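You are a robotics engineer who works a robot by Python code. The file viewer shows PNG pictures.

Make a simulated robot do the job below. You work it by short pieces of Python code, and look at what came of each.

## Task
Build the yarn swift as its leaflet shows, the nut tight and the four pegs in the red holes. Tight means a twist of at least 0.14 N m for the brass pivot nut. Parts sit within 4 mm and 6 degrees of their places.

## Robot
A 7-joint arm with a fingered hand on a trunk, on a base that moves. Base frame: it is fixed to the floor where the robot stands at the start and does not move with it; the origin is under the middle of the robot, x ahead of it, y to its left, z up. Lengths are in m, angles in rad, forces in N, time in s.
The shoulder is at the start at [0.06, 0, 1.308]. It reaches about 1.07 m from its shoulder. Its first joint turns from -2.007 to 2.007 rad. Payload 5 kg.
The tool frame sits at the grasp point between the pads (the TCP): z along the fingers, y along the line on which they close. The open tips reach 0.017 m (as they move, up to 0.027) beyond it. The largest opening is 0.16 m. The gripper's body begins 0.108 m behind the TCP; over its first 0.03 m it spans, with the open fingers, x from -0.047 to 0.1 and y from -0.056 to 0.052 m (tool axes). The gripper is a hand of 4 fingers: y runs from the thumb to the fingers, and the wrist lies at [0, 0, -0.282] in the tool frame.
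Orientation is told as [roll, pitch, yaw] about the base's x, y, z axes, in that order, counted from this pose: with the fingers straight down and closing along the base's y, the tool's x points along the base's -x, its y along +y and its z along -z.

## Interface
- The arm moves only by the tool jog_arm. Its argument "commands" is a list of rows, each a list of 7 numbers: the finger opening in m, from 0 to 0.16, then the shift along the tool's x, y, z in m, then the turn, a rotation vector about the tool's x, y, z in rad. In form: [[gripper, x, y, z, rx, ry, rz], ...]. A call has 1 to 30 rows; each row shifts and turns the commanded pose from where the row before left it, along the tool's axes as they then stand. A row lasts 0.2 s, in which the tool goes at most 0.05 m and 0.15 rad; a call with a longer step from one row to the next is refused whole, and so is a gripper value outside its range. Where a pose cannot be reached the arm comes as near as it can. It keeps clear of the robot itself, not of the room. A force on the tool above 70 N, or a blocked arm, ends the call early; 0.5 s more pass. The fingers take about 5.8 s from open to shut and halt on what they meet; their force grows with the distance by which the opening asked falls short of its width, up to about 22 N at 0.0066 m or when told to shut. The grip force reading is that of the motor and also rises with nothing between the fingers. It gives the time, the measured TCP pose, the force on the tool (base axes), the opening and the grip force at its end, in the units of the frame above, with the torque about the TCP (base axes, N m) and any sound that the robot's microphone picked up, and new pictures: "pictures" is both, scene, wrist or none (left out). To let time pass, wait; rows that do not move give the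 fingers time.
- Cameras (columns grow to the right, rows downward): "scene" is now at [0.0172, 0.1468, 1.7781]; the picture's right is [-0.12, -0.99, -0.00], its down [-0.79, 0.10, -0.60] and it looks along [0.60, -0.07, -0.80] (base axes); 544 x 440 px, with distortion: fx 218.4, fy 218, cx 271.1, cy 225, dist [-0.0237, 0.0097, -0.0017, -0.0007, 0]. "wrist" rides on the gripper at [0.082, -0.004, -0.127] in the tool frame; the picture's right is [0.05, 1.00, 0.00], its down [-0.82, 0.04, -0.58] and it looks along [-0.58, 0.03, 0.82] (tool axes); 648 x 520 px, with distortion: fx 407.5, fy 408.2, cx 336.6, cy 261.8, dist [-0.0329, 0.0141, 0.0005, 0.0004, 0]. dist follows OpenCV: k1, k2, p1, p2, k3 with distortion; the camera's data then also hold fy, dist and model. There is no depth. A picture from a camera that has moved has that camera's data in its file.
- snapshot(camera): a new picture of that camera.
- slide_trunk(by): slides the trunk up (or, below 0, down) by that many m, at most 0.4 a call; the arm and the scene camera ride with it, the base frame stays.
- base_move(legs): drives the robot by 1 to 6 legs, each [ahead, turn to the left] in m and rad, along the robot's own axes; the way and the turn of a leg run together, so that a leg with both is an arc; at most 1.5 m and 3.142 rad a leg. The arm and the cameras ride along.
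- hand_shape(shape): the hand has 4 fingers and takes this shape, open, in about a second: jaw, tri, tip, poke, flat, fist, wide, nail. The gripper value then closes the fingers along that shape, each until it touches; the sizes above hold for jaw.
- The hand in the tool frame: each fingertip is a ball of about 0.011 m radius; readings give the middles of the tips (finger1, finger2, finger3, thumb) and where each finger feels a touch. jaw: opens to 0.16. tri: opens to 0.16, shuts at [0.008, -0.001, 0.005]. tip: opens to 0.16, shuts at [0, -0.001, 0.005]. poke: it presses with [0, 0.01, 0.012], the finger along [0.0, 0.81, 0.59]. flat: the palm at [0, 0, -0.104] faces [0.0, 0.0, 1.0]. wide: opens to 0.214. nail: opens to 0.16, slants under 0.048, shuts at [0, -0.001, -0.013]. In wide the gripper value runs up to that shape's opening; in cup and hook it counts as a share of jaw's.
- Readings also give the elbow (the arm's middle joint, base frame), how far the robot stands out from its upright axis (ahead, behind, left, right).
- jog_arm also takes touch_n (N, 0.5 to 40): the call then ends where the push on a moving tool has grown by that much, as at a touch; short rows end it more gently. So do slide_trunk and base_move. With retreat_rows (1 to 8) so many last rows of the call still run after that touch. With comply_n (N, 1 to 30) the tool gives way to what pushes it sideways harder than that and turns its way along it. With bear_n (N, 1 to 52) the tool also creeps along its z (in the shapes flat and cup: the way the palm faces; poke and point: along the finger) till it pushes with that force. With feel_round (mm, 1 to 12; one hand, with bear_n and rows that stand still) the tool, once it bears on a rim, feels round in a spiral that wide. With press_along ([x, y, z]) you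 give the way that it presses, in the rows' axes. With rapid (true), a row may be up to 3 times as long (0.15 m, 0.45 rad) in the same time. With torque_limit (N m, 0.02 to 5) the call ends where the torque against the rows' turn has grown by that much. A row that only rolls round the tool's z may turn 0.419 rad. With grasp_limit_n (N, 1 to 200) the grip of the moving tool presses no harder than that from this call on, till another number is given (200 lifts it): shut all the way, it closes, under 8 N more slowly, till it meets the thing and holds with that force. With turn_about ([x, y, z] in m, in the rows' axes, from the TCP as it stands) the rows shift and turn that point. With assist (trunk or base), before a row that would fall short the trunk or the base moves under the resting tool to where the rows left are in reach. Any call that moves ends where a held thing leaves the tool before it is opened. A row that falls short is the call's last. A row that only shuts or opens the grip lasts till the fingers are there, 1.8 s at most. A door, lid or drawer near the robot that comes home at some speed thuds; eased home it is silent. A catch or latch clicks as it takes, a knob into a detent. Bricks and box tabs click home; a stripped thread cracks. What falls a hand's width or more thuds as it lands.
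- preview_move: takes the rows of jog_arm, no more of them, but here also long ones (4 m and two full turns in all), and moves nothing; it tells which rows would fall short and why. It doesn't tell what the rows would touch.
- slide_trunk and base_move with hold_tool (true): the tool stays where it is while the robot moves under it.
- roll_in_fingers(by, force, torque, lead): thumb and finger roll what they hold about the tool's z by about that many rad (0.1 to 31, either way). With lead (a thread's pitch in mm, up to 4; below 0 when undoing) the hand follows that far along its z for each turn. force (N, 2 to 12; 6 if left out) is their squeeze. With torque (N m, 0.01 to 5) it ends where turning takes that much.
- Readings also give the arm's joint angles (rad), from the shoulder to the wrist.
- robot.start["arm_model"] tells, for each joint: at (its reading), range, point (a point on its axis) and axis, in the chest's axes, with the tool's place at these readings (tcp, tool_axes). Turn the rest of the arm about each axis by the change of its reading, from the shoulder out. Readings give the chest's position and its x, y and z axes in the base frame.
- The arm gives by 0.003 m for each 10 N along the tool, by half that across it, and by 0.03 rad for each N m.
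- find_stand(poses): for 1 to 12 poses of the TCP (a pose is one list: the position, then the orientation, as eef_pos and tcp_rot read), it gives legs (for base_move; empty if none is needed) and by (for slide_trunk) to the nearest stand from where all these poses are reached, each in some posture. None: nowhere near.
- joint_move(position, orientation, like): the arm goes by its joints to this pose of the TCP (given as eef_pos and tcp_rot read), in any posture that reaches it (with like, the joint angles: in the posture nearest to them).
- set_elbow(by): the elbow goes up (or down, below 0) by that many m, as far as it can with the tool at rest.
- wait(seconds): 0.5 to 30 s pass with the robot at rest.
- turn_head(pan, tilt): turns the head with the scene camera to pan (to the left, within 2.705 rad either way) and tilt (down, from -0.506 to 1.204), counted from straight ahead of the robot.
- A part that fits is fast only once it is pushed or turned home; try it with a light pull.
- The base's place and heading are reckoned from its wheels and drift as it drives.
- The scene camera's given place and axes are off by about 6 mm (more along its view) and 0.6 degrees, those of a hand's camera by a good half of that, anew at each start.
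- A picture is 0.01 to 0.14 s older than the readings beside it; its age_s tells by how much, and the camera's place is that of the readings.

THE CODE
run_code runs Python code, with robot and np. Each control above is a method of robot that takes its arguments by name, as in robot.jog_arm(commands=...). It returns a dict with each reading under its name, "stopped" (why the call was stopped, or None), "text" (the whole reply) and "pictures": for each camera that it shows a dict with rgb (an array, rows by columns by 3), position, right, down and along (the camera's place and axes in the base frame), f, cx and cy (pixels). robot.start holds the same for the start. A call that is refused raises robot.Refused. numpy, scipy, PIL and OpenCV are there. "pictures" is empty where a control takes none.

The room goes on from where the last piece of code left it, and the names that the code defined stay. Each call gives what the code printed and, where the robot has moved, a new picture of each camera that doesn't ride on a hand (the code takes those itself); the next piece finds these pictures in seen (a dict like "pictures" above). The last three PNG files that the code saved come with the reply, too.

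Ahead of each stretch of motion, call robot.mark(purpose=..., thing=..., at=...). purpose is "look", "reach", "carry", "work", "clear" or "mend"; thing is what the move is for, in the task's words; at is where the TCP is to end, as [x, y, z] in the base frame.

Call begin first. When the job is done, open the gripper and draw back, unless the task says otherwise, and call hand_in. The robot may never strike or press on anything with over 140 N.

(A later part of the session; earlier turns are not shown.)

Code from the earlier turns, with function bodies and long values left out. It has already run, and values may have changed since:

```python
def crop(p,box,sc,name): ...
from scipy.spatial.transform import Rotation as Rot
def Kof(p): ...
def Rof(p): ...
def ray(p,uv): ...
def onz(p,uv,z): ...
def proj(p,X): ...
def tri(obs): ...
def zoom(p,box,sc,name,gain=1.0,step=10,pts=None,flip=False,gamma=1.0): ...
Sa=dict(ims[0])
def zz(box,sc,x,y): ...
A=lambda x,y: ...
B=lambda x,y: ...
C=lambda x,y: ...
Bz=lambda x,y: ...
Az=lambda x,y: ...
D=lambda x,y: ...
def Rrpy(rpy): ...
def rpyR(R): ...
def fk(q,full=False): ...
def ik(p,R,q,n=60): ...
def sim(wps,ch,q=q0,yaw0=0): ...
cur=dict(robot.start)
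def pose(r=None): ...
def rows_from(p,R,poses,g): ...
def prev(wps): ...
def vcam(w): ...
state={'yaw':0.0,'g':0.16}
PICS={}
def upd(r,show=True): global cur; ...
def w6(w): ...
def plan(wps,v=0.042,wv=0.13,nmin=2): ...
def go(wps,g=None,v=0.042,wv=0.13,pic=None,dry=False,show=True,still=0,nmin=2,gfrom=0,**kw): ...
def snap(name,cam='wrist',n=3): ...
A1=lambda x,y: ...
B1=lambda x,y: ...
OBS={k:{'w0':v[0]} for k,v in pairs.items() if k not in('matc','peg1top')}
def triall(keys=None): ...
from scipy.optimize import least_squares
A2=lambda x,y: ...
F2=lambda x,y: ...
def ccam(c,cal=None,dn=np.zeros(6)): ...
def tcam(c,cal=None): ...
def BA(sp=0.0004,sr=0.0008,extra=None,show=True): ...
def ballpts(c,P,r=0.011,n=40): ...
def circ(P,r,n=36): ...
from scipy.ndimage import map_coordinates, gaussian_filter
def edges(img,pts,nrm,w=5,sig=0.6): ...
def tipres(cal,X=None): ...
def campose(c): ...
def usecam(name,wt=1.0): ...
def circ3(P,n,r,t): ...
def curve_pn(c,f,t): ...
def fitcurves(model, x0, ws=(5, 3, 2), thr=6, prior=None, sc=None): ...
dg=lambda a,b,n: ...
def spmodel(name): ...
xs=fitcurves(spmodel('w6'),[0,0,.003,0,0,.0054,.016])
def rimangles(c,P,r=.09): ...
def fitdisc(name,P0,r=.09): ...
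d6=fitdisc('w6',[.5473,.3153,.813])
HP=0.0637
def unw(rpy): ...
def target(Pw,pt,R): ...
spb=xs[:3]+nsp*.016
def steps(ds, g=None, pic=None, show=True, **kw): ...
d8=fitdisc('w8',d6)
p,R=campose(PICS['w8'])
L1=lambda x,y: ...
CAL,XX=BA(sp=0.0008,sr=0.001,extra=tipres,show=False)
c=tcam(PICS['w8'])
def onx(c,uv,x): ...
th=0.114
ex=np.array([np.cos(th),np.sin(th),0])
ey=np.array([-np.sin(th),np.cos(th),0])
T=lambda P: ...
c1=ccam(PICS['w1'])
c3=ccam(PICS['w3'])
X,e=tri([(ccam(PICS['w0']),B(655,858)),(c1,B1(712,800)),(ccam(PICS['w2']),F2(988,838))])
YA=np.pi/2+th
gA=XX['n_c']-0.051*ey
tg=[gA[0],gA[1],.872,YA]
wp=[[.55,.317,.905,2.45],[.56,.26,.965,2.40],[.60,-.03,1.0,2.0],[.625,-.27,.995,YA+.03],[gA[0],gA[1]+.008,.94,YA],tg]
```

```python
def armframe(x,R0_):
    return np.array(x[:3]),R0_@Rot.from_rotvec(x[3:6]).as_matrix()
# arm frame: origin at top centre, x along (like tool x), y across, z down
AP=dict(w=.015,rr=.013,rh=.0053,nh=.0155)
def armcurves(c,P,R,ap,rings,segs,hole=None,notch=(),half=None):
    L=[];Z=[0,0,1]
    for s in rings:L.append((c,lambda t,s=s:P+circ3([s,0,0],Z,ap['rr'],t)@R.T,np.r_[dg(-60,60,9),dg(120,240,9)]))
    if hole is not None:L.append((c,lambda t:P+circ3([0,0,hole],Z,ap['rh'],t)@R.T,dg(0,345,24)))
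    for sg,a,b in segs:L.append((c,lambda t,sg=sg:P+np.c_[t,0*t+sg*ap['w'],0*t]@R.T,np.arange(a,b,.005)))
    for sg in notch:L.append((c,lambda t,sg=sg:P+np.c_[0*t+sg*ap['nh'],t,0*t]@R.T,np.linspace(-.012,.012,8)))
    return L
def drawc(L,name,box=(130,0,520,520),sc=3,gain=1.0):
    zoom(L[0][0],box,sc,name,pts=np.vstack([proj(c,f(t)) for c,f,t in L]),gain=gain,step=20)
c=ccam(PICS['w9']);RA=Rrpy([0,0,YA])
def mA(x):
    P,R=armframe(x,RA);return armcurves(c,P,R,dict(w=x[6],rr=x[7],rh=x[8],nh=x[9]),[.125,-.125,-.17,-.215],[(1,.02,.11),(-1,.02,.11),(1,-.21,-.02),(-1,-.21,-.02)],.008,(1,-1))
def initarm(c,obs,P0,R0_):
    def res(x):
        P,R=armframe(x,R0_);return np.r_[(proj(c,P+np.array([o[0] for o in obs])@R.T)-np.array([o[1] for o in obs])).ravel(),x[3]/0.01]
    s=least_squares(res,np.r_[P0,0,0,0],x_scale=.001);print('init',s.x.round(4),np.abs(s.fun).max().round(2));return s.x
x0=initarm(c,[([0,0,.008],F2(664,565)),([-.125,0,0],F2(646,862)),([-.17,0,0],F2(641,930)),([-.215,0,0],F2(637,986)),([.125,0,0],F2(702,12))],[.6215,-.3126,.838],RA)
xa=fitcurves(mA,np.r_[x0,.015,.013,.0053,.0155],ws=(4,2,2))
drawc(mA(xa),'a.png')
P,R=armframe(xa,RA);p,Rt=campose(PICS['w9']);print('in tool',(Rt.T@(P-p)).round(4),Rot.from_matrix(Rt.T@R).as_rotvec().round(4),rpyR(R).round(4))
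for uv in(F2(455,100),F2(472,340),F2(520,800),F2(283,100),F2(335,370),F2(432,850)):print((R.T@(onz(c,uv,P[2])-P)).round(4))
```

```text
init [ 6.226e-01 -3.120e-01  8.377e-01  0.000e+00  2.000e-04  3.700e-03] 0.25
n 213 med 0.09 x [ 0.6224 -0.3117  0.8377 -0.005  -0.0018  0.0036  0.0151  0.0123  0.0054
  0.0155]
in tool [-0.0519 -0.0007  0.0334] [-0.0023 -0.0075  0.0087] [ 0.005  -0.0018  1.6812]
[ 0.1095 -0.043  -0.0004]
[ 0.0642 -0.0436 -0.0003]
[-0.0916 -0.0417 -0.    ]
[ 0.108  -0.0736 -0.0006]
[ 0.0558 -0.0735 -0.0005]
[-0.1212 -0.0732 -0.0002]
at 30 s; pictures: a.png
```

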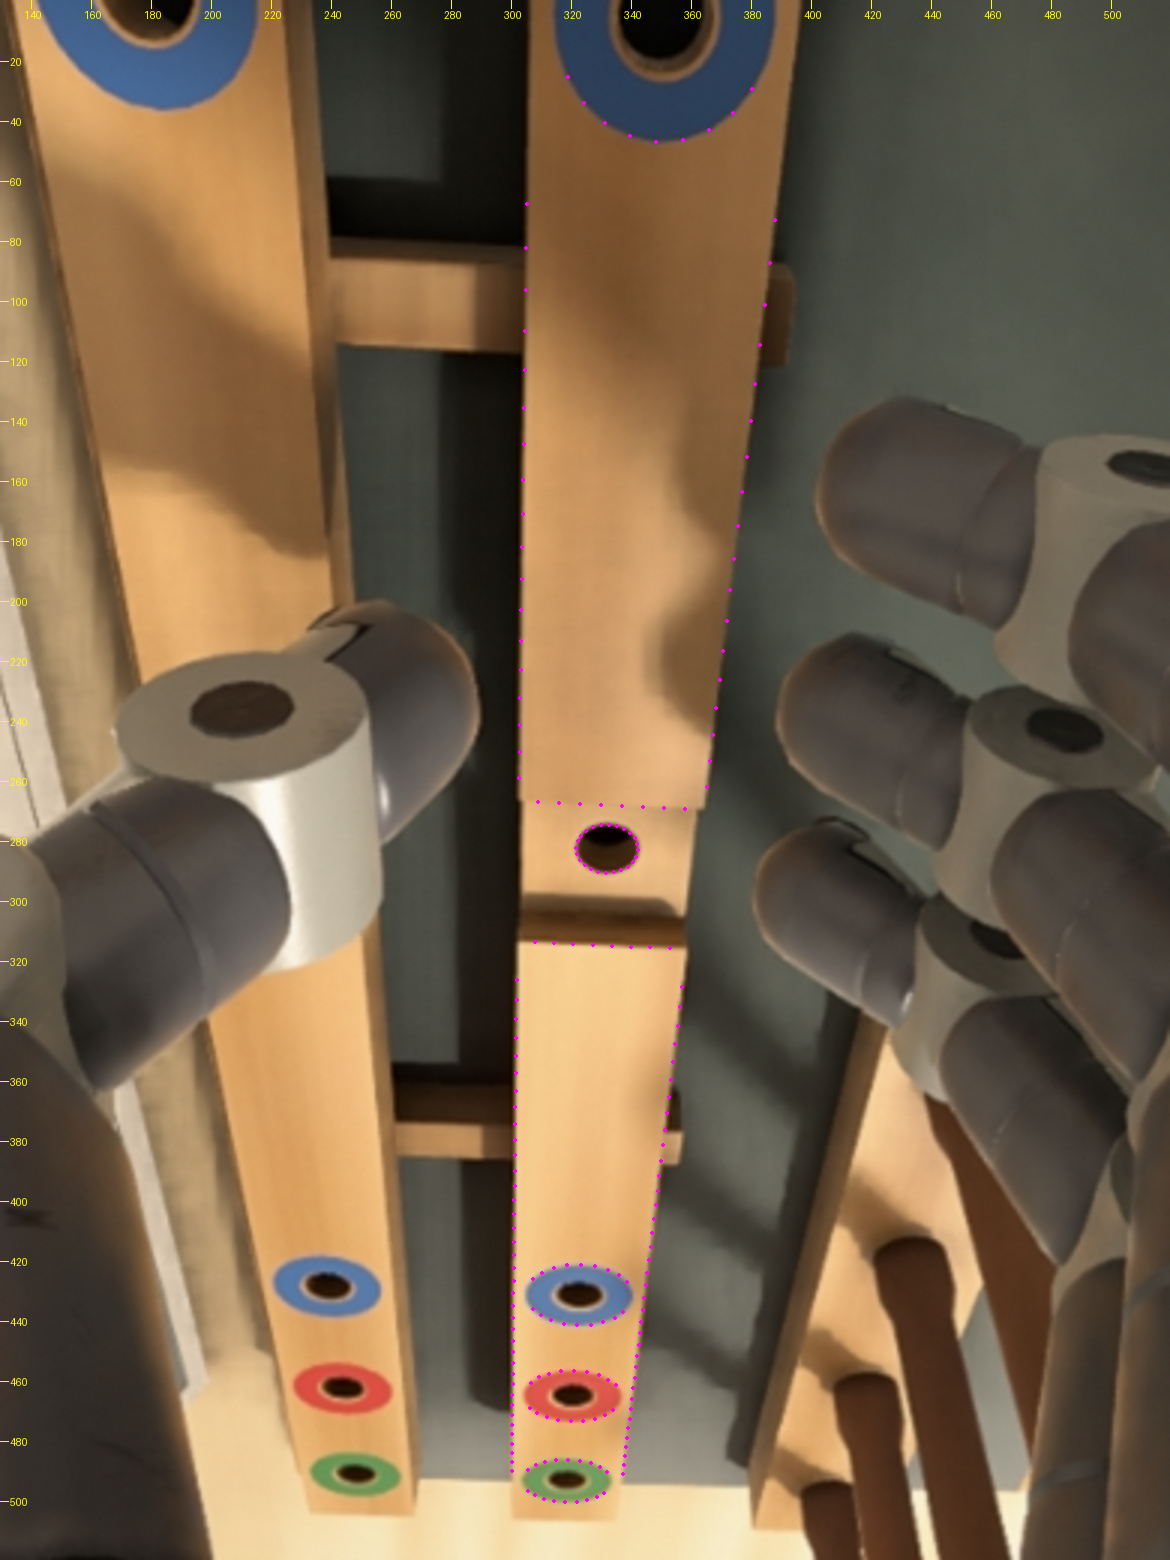

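```python
AP=dict(w=.015,rr=.0123,rh=.00535,nh=.0155)
def fitA(name,x0,R0_,tool=False,rings=(.125,-.125,-.17,-.215),segs=((1,.02,.11),(-1,.02,.11),(1,-.21,-.02),(-1,-.21,-.02)),hole=.008,notch=(1,-1),ws=(6,3,2)):
    c=(tcam if tool else ccam)(PICS[name])
    m=lambda x:armcurves(c,*armframe(x,R0_),AP,rings,segs,hole,notch)
    x=fitcurves(m,x0[:6],ws=ws,prior=[.02,.02,.02,.05,.1,.1]);return x,m
P,R=armframe(xa,RA);yawA=rpyR(R)[2];Rg=Rrpy([0,0,yawA])
off=np.array([-.051,-.0007,-.001])
robot.mark(purpose='reach',thing='lower arm (notch up)',at=target(P,off,Rg)[:3])
go([target(P+[0,0,.015],off,Rg)],g=0.0345,v=0.012,pic='w10',show=False);usecam('w10')
x,m=fitA('w10',xa,RA,rings=(-.125,-.17,-.215));P,R=armframe(x,RA);p,Rt=campose(PICS['w10']);e=Rt.T@(P-p);print('in tool',e.round(4),Rot.from_matrix(Rt.T@R).as_rotvec().round(4),cur['opening'])
tg=target(P,off,Rrpy([0,0,rpyR(R)[2]]))
if np.linalg.norm(e-off-[0,0,.015])<.004:
    r=go([[tg[0],tg[1],tg[2]+.010]+tg[3:],tg],v=0.005,touch_n=4,pic='w11');usecam('w11')
```

```text
cam tcp [ 0.6273 -0.3627  0.8506] [-9.0000e-04 -3.5000e-03  1.6831e+00]
n 201 med 0.09 x [ 6.219e-01 -3.146e-01  8.382e-01 -4.600e-03  2.000e-04  9.000e-04]
in tool [-0.0484  0.      0.0125] [-0.0055  0.0037 -0.0008] 0.036
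time: 32.7
eef_pos: [0.6272, -0.3652, 0.8389]
tcp_rot: [0.0, -0.006, 1.683]
ft_force: [-0.4, -0.3, 0.9]
moment: [0.02, -0.04, 0.0]
opening: 0.0355
grasp_force: 0.2
shape: jaw
fingertips: [[0.03, 0.0283, 0.0057], [-0.0003, 0.0277, 0.0062], [-0.0301, 0.0279, 0.0052], [0.0, -0.029, 0.0039]]
touch: [-, -, -, [0.0003, -0.0427, 0.0007]]
joint angles: [0.538, 1.023, -0.063, 1.258, -0.195, 1.012, 2.142]
elbow: [0.3608, -0.1819, 1.344]
joints allow a turn about the tool's z of: [1.745, -5.585]
chest position: [0.0008, -0.0005, 1.1784]
cam tcp [ 0.6279 -0.3655  0.8387] [-0.0019 -0.0035  1.6806]
at 33 s; pictures: scene, w10.png, w11.png
```

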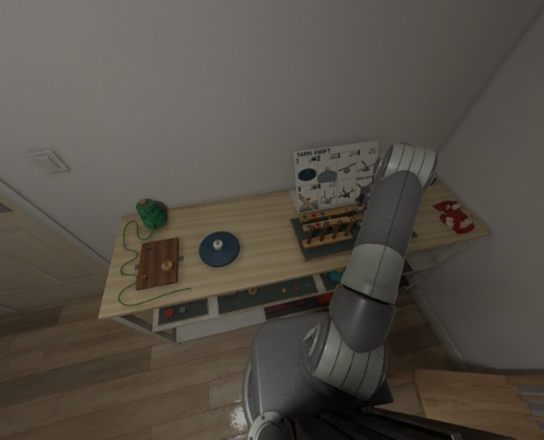

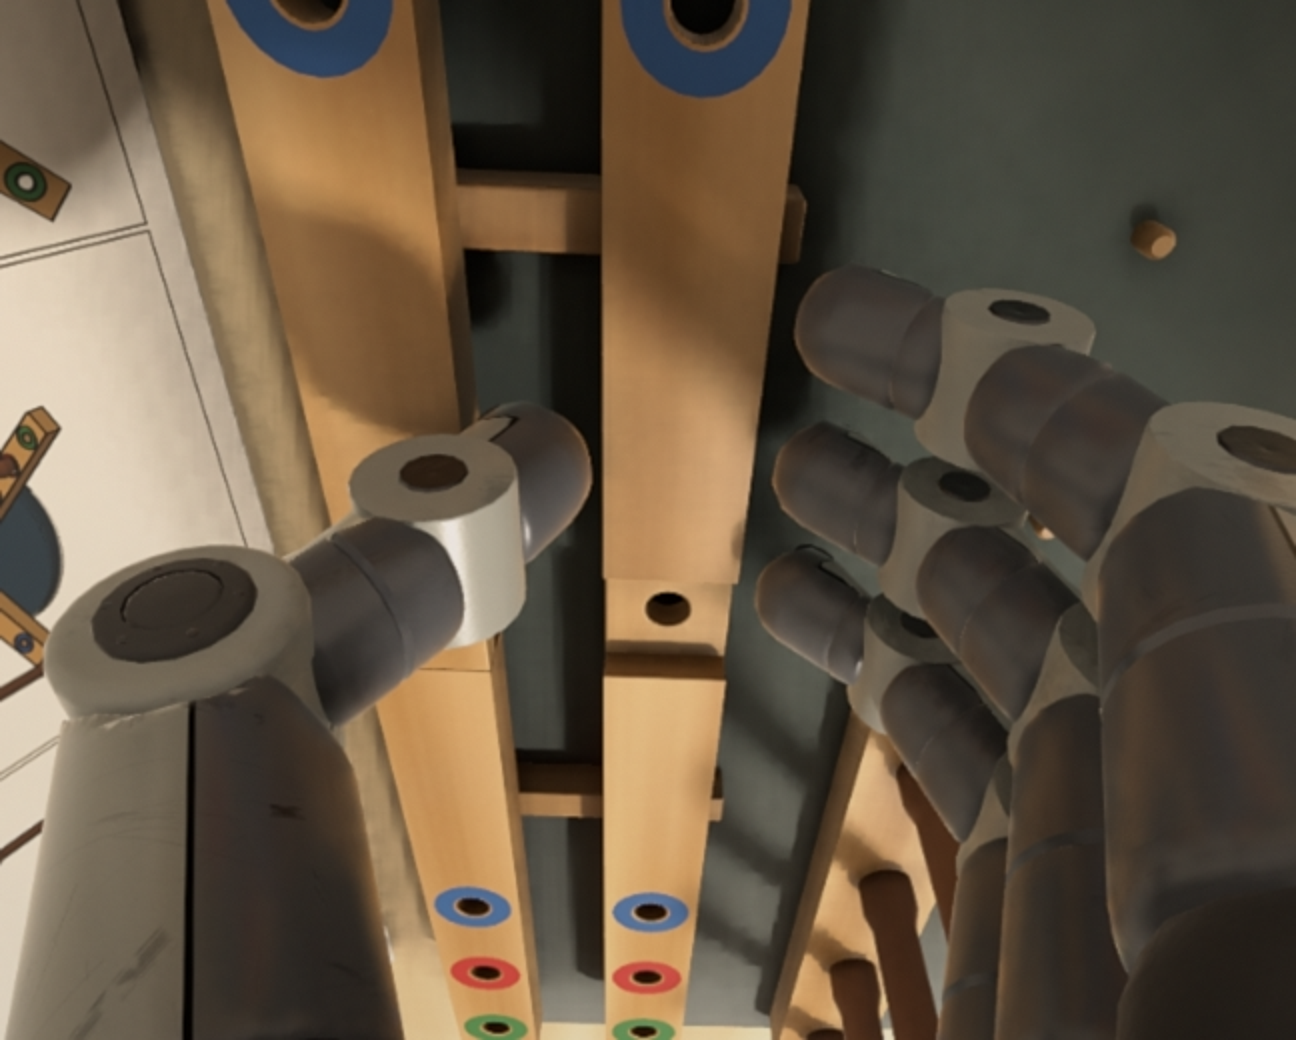

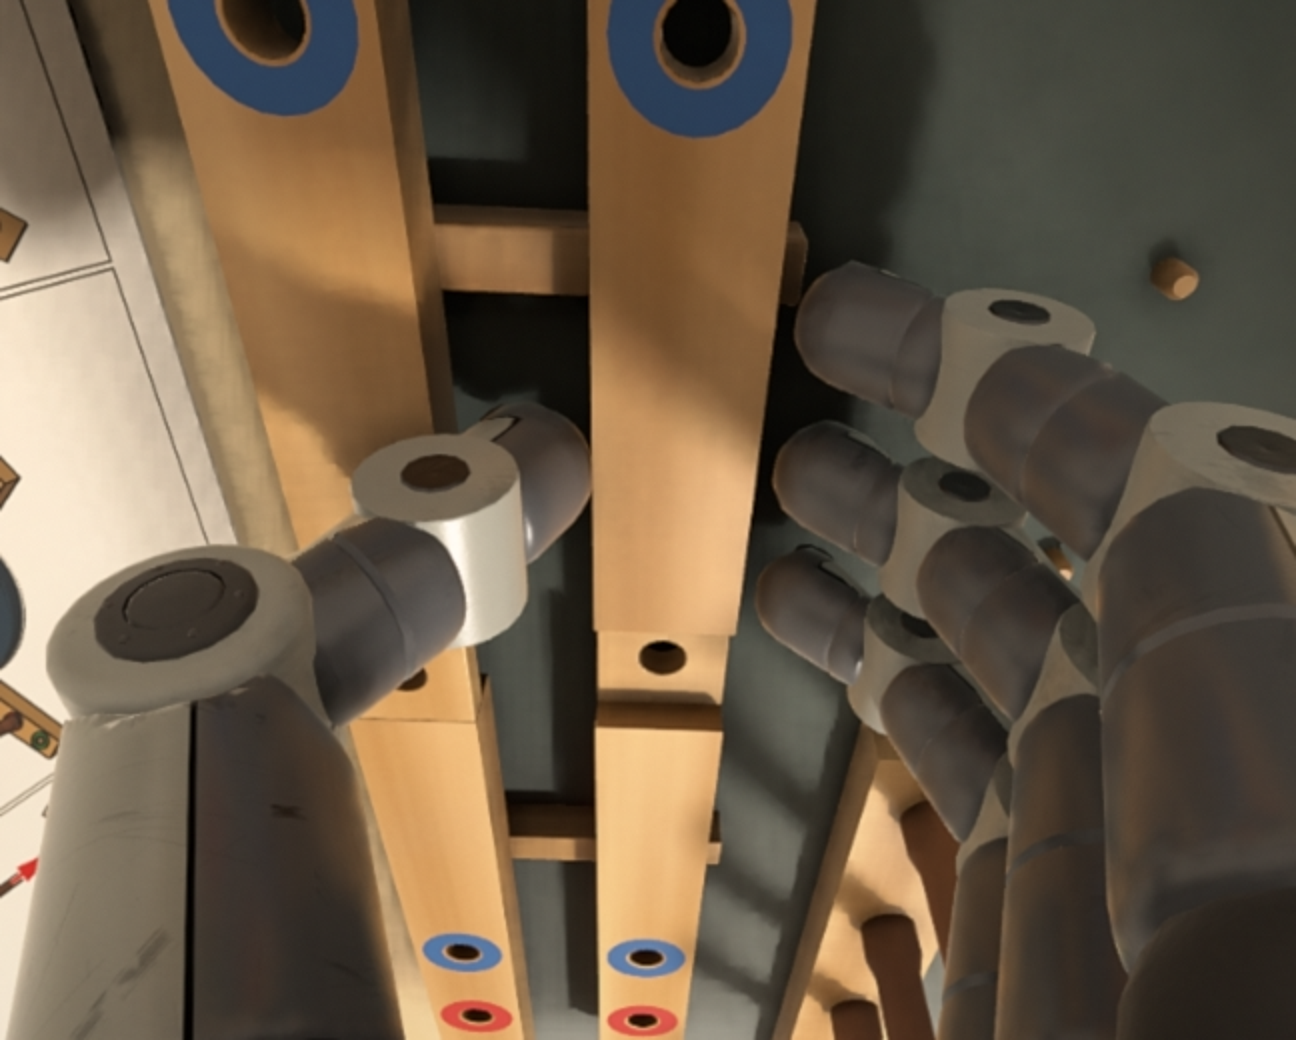

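```python
I3=np.eye(3);kwA=dict(tool=True,rings=(.125,-.125,-.17),segs=((1,.09,.11),(-1,.075,.11),(1,-.18,-.02),(-1,-.18,-.02)))
xt,m=fitA('w11',np.array([-.052,-.001,.001,0,0,0]),I3,**kwA)
dz=float(np.clip(xt[2]+.0015,0,.003))
r=upd(robot.jog_arm(commands=[[.031,0,-.0005,dz,0,0,0],[.02,0,0,0,0,0,0],[.02,0,0,0,0,0,0]],grasp_limit_n=200));state['g']=.02
snap('w12');usecam('w12');xt,m=fitA('w12',xt-[0,0,dz,0,0,0],I3,**kwA)
if r['grasp_force']>10:
    robot.mark(purpose='carry',thing='lower arm to the post',at=[.587,.284,.87])
    steps([[0,0,.006],[0,0,.012],[0,0,.016],[0,0,.012]],pic='w13');xt,m=fitA('w13',xt,I3,**kwA);drawc(m(xt),'a.png',sc=2)
```

```text
n 159 med 0.15 x [-0.0529 -0.001   0.0005 -0.0081 -0.0002 -0.0007]
time: 33.7
eef_pos: [0.6261, -0.3659, 0.8354]
tcp_rot: [0.002, -0.006, 1.679]
ft_force: [-1.8, 0.1, -0.6]
mean force: [-0.63, 0.25, 0.25]
moment: [0.04, 0.0, -0.02]
opening: 0.0297
grasp_force: 21.7
shape: jaw
fingertips: [[0.0303, 0.025, 0.0049], [-0.0001, 0.0236, 0.0056], [-0.0301, 0.0239, 0.0055], [-0.0001, -0.0228, 0.0022]]
touch: [[0.0304, 0.0169, 0.006], [-0.0002, 0.0155, 0.0055], [-0.0301, 0.0162, 0.0052], [0.0002, -0.0137, 0.003]]
joint angles: [0.536, 1.03, -0.063, 1.251, -0.195, 1.012, 2.143]
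elbow: [0.3611, -0.1828, 1.3438]
joints allow a turn about the tool's z of: [1.745, -5.585]
chest position: [0.0008, -0.0005, 1.1784]
cam tcp [ 0.6281 -0.3655  0.8359] [ 7.0000e-04 -2.6000e-03  1.6802e+00]
n 154 med 0.16 x [-0.0529  0.0012 -0.0025  0.0091  0.0004  0.0101]
time: 35.0
eef_pos: [0.6274, -0.3657, 0.8813]
tcp_rot: [-0.001, -0.002, 1.682]
ft_force: [-0.4, 0.7, -1.7]
moment: [-0.09, 0.01, -0.01]
opening: 0.0293
grasp_force: 21.7
shape: jaw
fingertips: [[0.0303, 0.025, 0.0049], [-0.0001, 0.0236, 0.0056], [-0.0298, 0.0233, 0.0055], [-0.0001, -0.0228, 0.0022]]
touch: [[0.0305, 0.0163, 0.0044], [-0.0005, 0.017, 0.0059], [-0.0305, 0.016, 0.0061], [-0.0001, -0.014, 0.0029]]
joint angles: [0.525, 0.953, -0.08, 1.267, -0.209, 1.084, 2.115]
elbow: [0.3505, -0.1739, 1.3687]
joints allow a turn about the tool's z of: [1.92, -5.585]
chest position: [0.0011, -0.0006, 1.1784]
cam tcp [ 0.6277 -0.3666  0.8829] [ 3.0000e-04 -5.0000e-04  1.6828e+00]
n 165 med 0.17 x [-0.0531  0.0013 -0.0011  0.0161  0.0253  0.008 ]
at 35 s; pictures: scene, w12.png, w13.png, a.png
```

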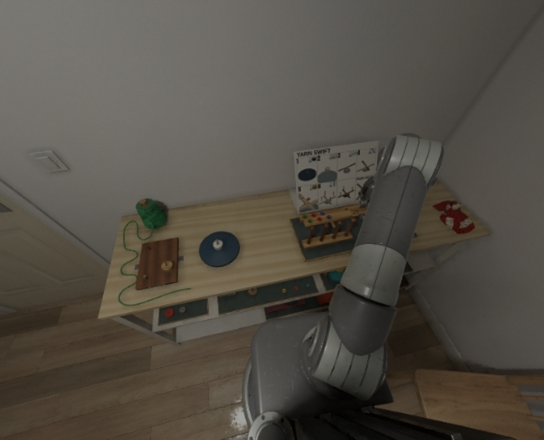

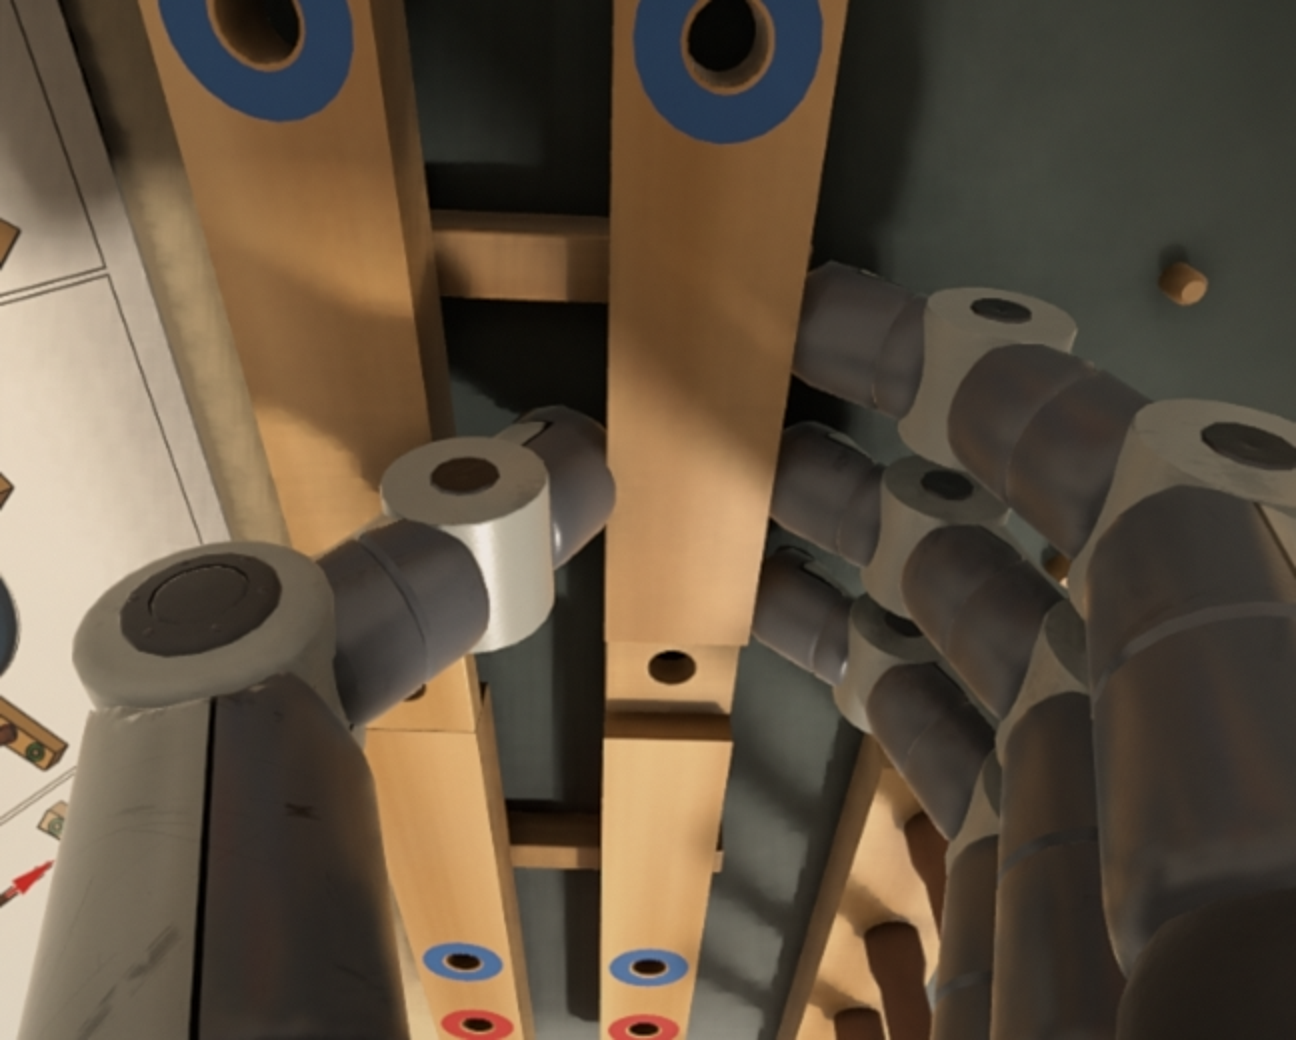

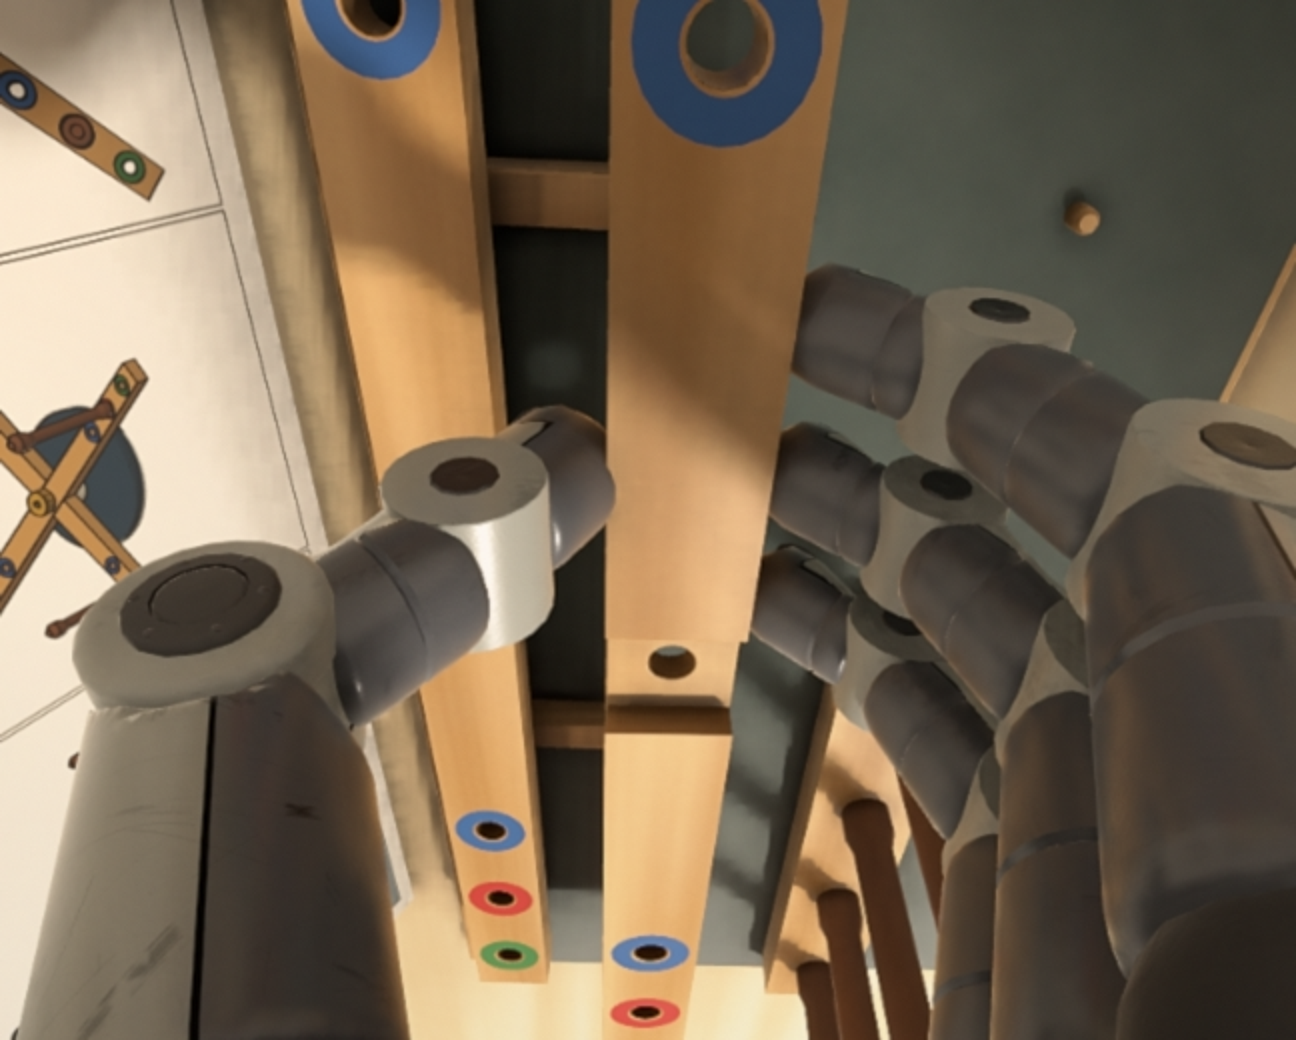

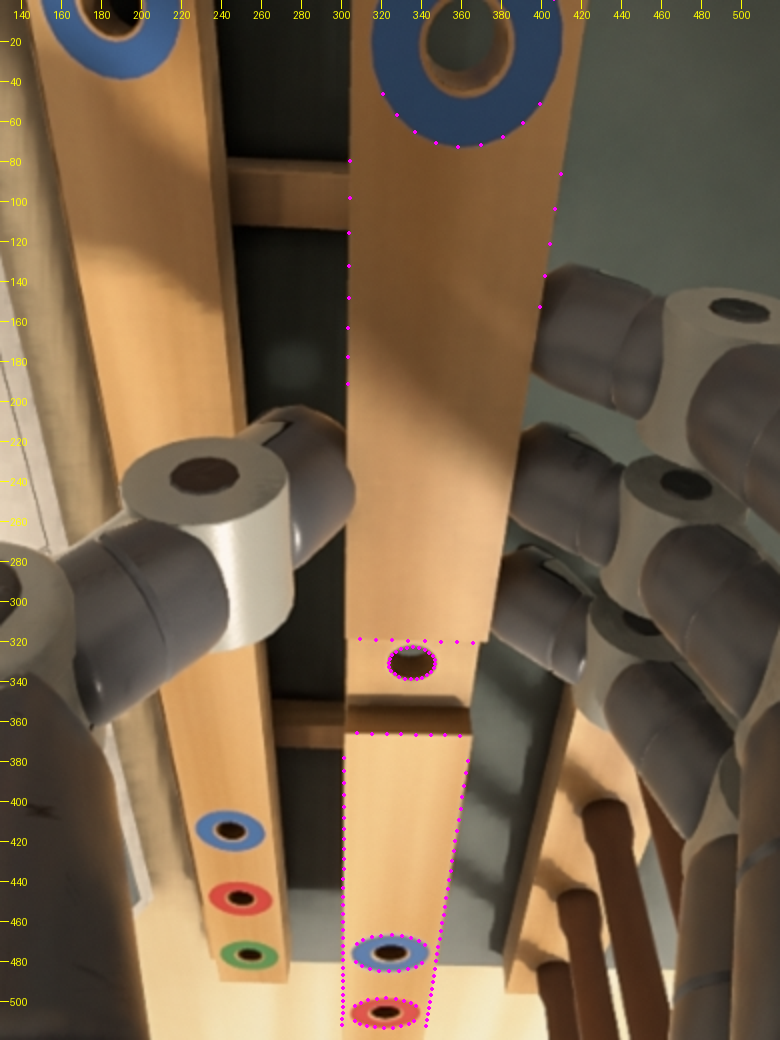

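```python
POST=np.array([.5486,.3150,.8785]);YAw=YA+np.pi/4
def armtarget(Pw,yaw,xt):
    Rw=Rrpy([0,0,yaw])@Rot.from_rotvec(xt[3:6]).as_matrix().T;return target(Pw,xt[:3],Rw)
state['yaw']=state['yaw']
tg=armtarget(POST+[0,0,.036],YAw,xt);print(np.round(tg,4))
wp=[[.63,-.365,.94,YA],[.63,-.31,1.0,YA],[.615,-.05,1.0,YA+.25],[.595,.22,.96,tg[3],tg[4],YAw-.06],tg]
go(wp,pic='w14');usecam('w14')
xt,m=fitA('w14',xt,I3,**kwA);d=fitdisc('w14',d6)
def armerr(name,xt,d,depth=.016):
    p,Rt=campose(PICS[name]);P,R=armframe(xt,I3);H=p+Rt@(P+R@[0,0,depth]);e=d+[0,0,HP]-H;rpy=unw(rpyR(Rt@R));print('post-hole',e.round(4),'arm rpy',rpy.round(4));return e,rpy
e,rpy=armerr('w14',xt,d)
```

```text
[ 0.5912  0.2834  0.9121  0.016  -0.0254  2.478 ]
time: 39.4
eef_pos: [0.5929, 0.2844, 0.9123]
tcp_rot: [0.017, -0.028, 2.473]
ft_force: [0.2, 0.2, -1.6]
moment: [-0.06, -0.1, -0.01]
opening: 0.0293
grasp_force: 22.0
shape: jaw
fingertips: [[0.0304, 0.0238, 0.0047], [-0.0001, 0.0236, 0.0056], [-0.0298, 0.0233, 0.0055], [0.0006, -0.0244, 0.003]]
touch: [[0.0309, 0.0159, 0.0054], [0.0004, 0.016, 0.0064], [-0.0296, 0.0152, 0.0058], [0.0006, -0.0135, 0.0031]]
joint angles: [-0.351, 0.77, 0.185, 1.552, -0.412, 1.005, 2.553]
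elbow: [0.3373, 0.1083, 1.4314]
joints allow a turn about the tool's z of: [1.92, -5.934]
chest position: [0.0009, -0.0002, 1.1785]
cam tcp [0.5937 0.2844 0.9123] [ 0.018  -0.0274  2.4727]
n 164 med 0.11 x [-0.053   0.001  -0.0014  0.0153  0.0219  0.0105]
n 10 med 0.24 x [0.5623 0.2888 0.844 ]
n 8 med 0.45 x [0.5581 0.2966 0.835 ]
post-hole [ 0.0067 -0.0198 -0.0004] arm rpy [ 0.0028 -0.0054  2.4624]
at 39 s; pictures: scene, w14.png
```

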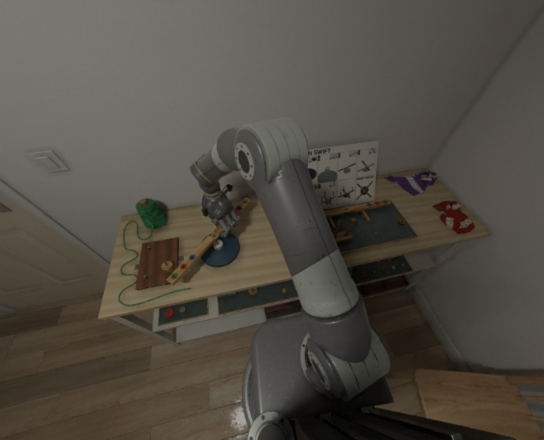

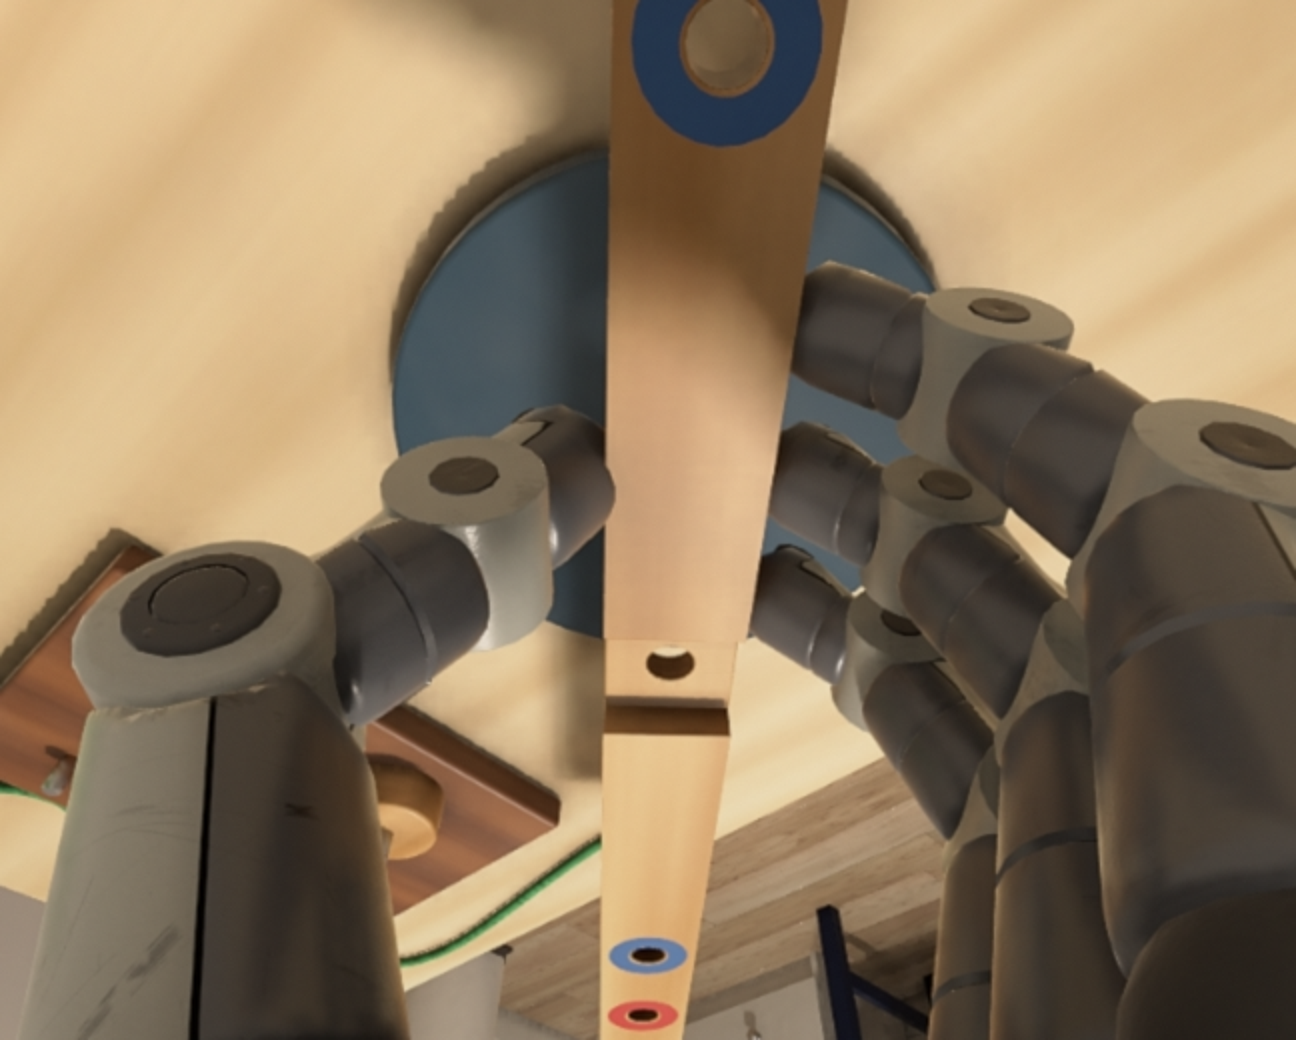

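```python
def rimangles(c,P,r=.09):
    t=dg(0,358.5,240);Pp,N=curve_pn(c,lambda t:circ3(P,[0,0,1],r,t),t);a=gaussian_filter(c['rgb'].astype(float),(.8,.8,0));ok=[]
    ctr=proj(c,P)[0]
    for p,n in zip(Pp,N):
        n=n*np.sign(n@(p-ctr));v=[]
        for s in(-7,-4,4.5):
            u=(p+s*n).round().astype(int)
            v.append(a[u[1],u[0]] if 0<=u[0]<648 and 0<=u[1]<520 else np.zeros(3))
        ok.append(v[0][2]>v[0][0]*1.2+2 and v[1][2]>v[1][0]*1.2+2 and v[2][0]>v[2][2]*1.15+3)
    return t[np.array(ok)]
def fitdisc(name,P0,r=.09,draw=None):
    c=ccam(PICS[name]);x=np.array(P0)
    for it in range(2):
        t=rimangles(c,x);m=lambda x:[(c,lambda t:circ3(x,[0,0,1],r,t),t)];x=fitcurves(m,x,ws=(3,2) if it==0 else (1.5,),prior=[.003]*3,thr=4)
    if draw:drawc(m(x),draw,box=(170,40,510,360),sc=4,gain=1.5)
    return x
d=fitdisc('w14',d6,draw='a.png');e,rpy=armerr('w14',xt,d)
snap('s14','scene');zoom(PICS['s14'],(280,170,430,270),6,'b.png',gain=1.8)
```

```text
n 49 med 0.29 x [0.5487 0.3149 0.8105]
n 51 med 0.17 x [0.5487 0.3149 0.8105]
post-hole [-0.0027 -0.0016 -0.0249] arm rpy [ 0.0028 -0.0054  2.4624]
at 39 s; pictures: a.png, s14.png, b.png
```

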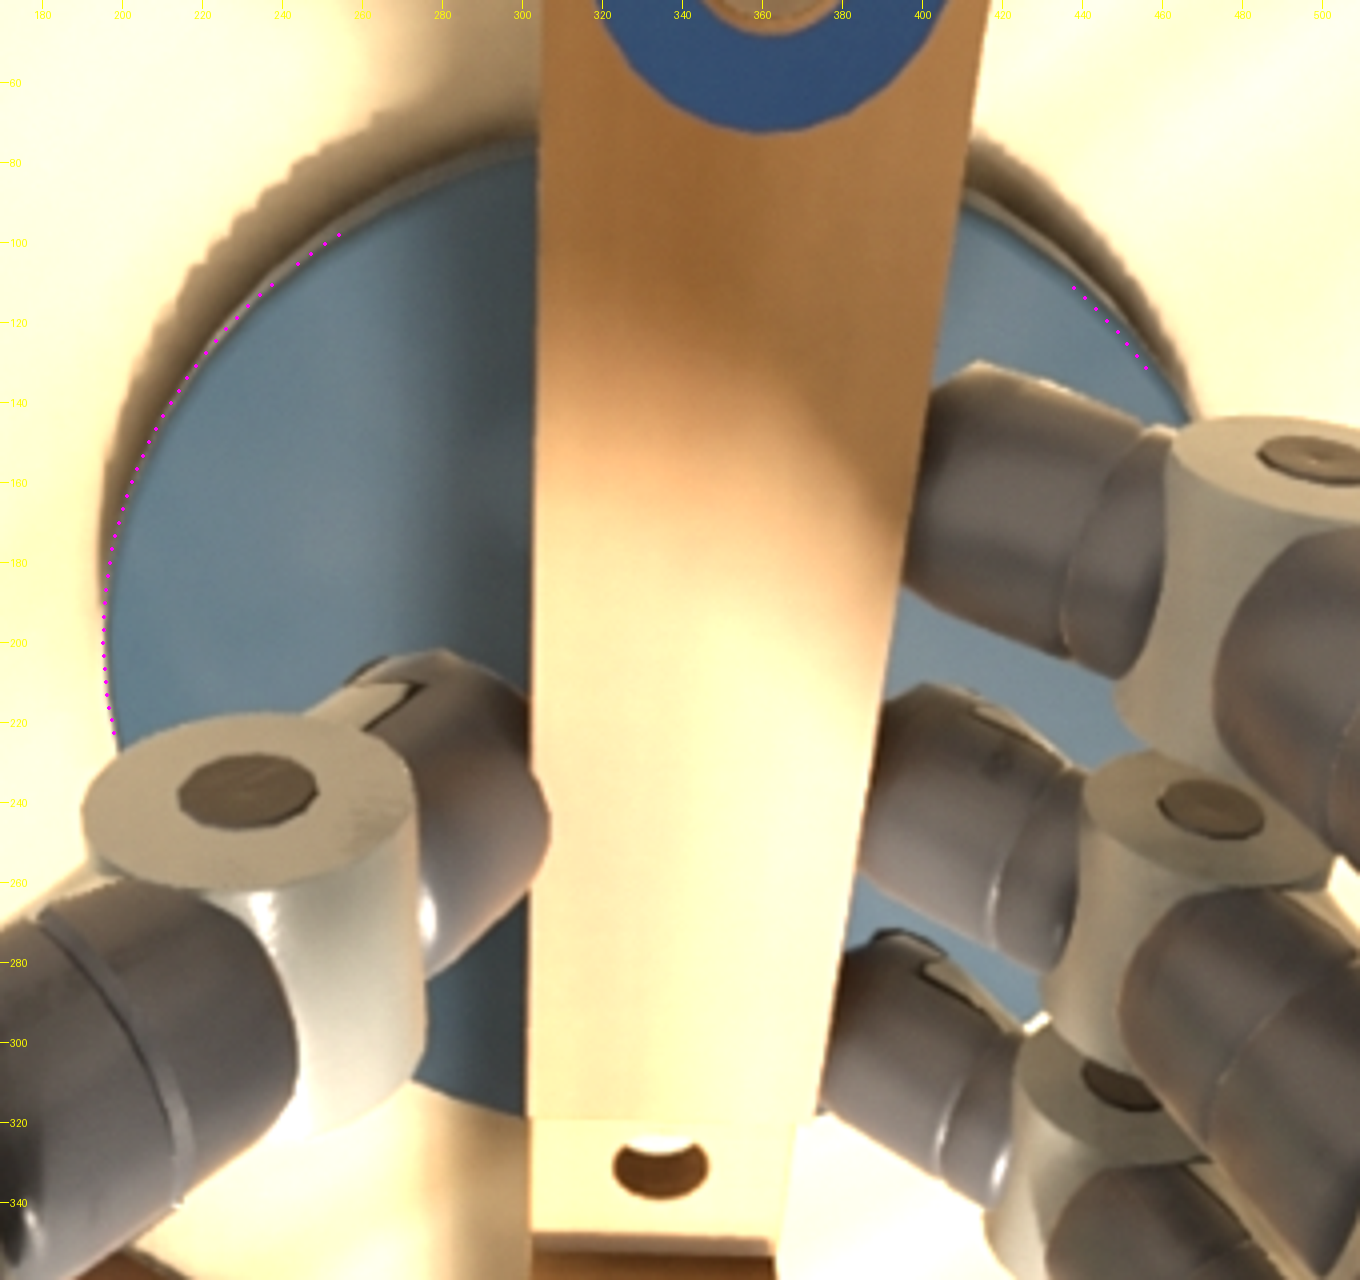

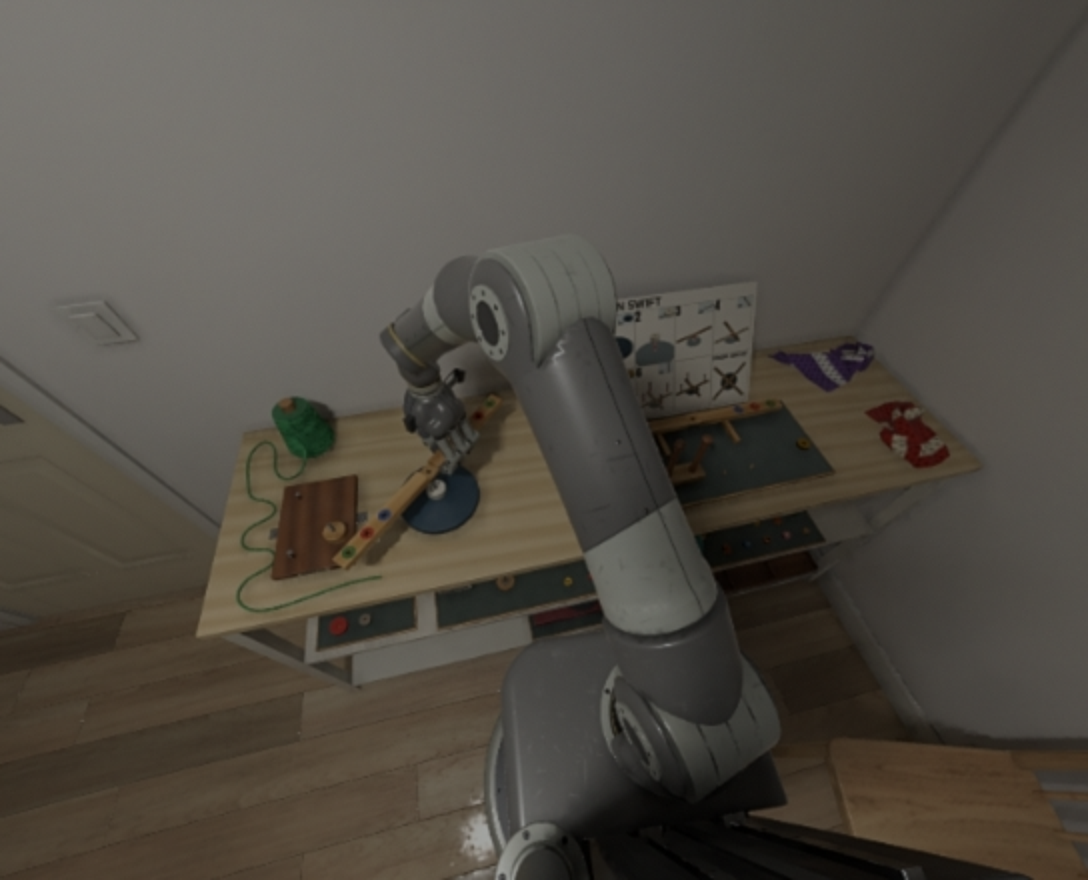

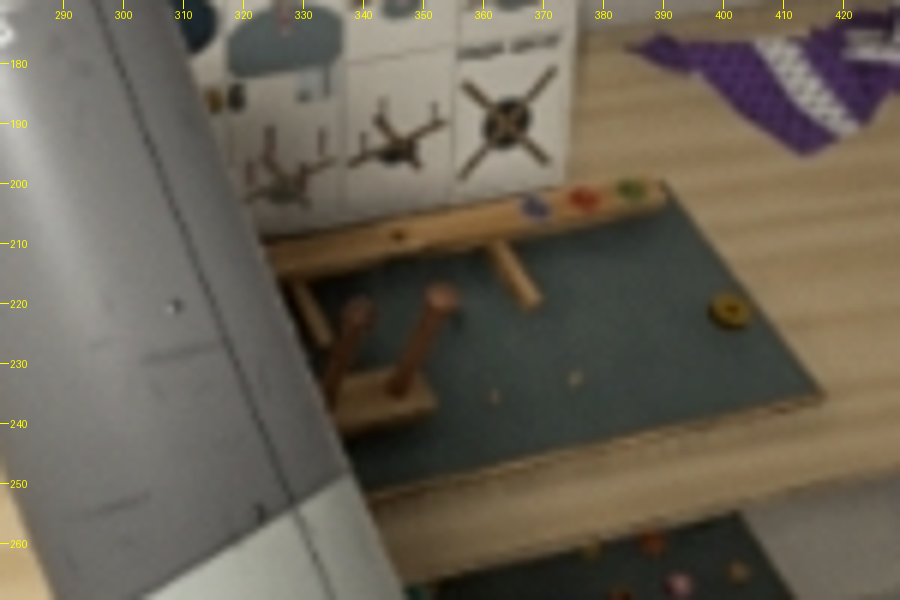

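```python
def fitdisc(name,P0,r=.09,draw=None,prior=.003):
    c=ccam(PICS[name]);a=gaussian_filter(c['rgb'].astype(float),(.5,.5,0));x=np.array(P0,float)
    t=dg(0,359,360);Pp,N=curve_pn(c,lambda t:circ3(x,[0,0,1],r,t),t);ctr=proj(c,x)[0];E=[];s=np.arange(-9,9.01,.1)
    for p,n in zip(Pp,N):
        n=n*np.sign(n@(p-ctr));xy=p+np.outer(s,n)
        if xy.min()<1 or xy[:,0].max()>646 or xy[:,1].max()>518:continue
        v=np.array([map_coordinates(a[:,:,k],[xy[:,1],xy[:,0]],order=1) for k in range(3)]);bl=(v[2]-v[0])/(v[2]+v[0]+10)
        if bl[:20].min()<.07:continue
        if (bl[-60:].min()>-.13):continue
        i=np.argmax(bl<.02);lo=max(0,i-32);hi=min(len(s)-11,i+15)
        g=np.linalg.norm(v[:,10:]-v[:,:-10],axis=0)
        if v[0,min(i+25,len(s)-1)]>120: j=lo+g[lo:hi].argmax();wt=1.
        else: gb=v[2,:-10]-v[2,10:];j=lo+gb[lo:max(i,lo+1)].argmax();wt=.4
        E.append(np.r_[p+n*s[j+5],wt])
    E=np.array(E);D_=np.array([ray(c,e[:2])[1] for e in E]);o=c['position']
    def res(x):
        X=o+D_*((x[2]-o[2])/D_[:,2])[:,None];return np.r_[(np.linalg.norm(X[:,:2]-x[:2],axis=1)-r)/.0003*E[:,2],(x-P0)/prior]
    s_=least_squares(res,x,loss='soft_l1',x_scale=.001);s_=least_squares(res,s_.x,loss='cauchy',x_scale=.001)
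    print('disc n',len(E),int((E[:,2]==1).sum()),'med',np.median(np.abs(s_.fun)).round(2),s_.x.round(4))
    if draw:zoom(c,(150,20,530,380),3,draw,pts=E[:,:2],gain=1.4,step=20)
    return s_.x
for n in('w5','w6','w7','w8'):fitdisc(n,d6)
d=fitdisc('w14',d6,draw='a.png');e,rpy=armerr('w14',xt,d)
```

```text
disc n 147 107 med 0.44 [0.5471 0.3148 0.8125]
disc n 133 115 med 0.35 [0.5483 0.3149 0.8147]
disc n 134 107 med 0.5 [0.5484 0.3151 0.813 ]
disc n 141 134 med 0.45 [0.5485 0.3156 0.8158]
disc n 98 25 med 0.4 [0.5479 0.3143 0.8134]
post-hole [-0.0035 -0.0022 -0.022 ] arm rpy [ 0.0028 -0.0054  2.4624]
at 39 s; pictures: a.png
```

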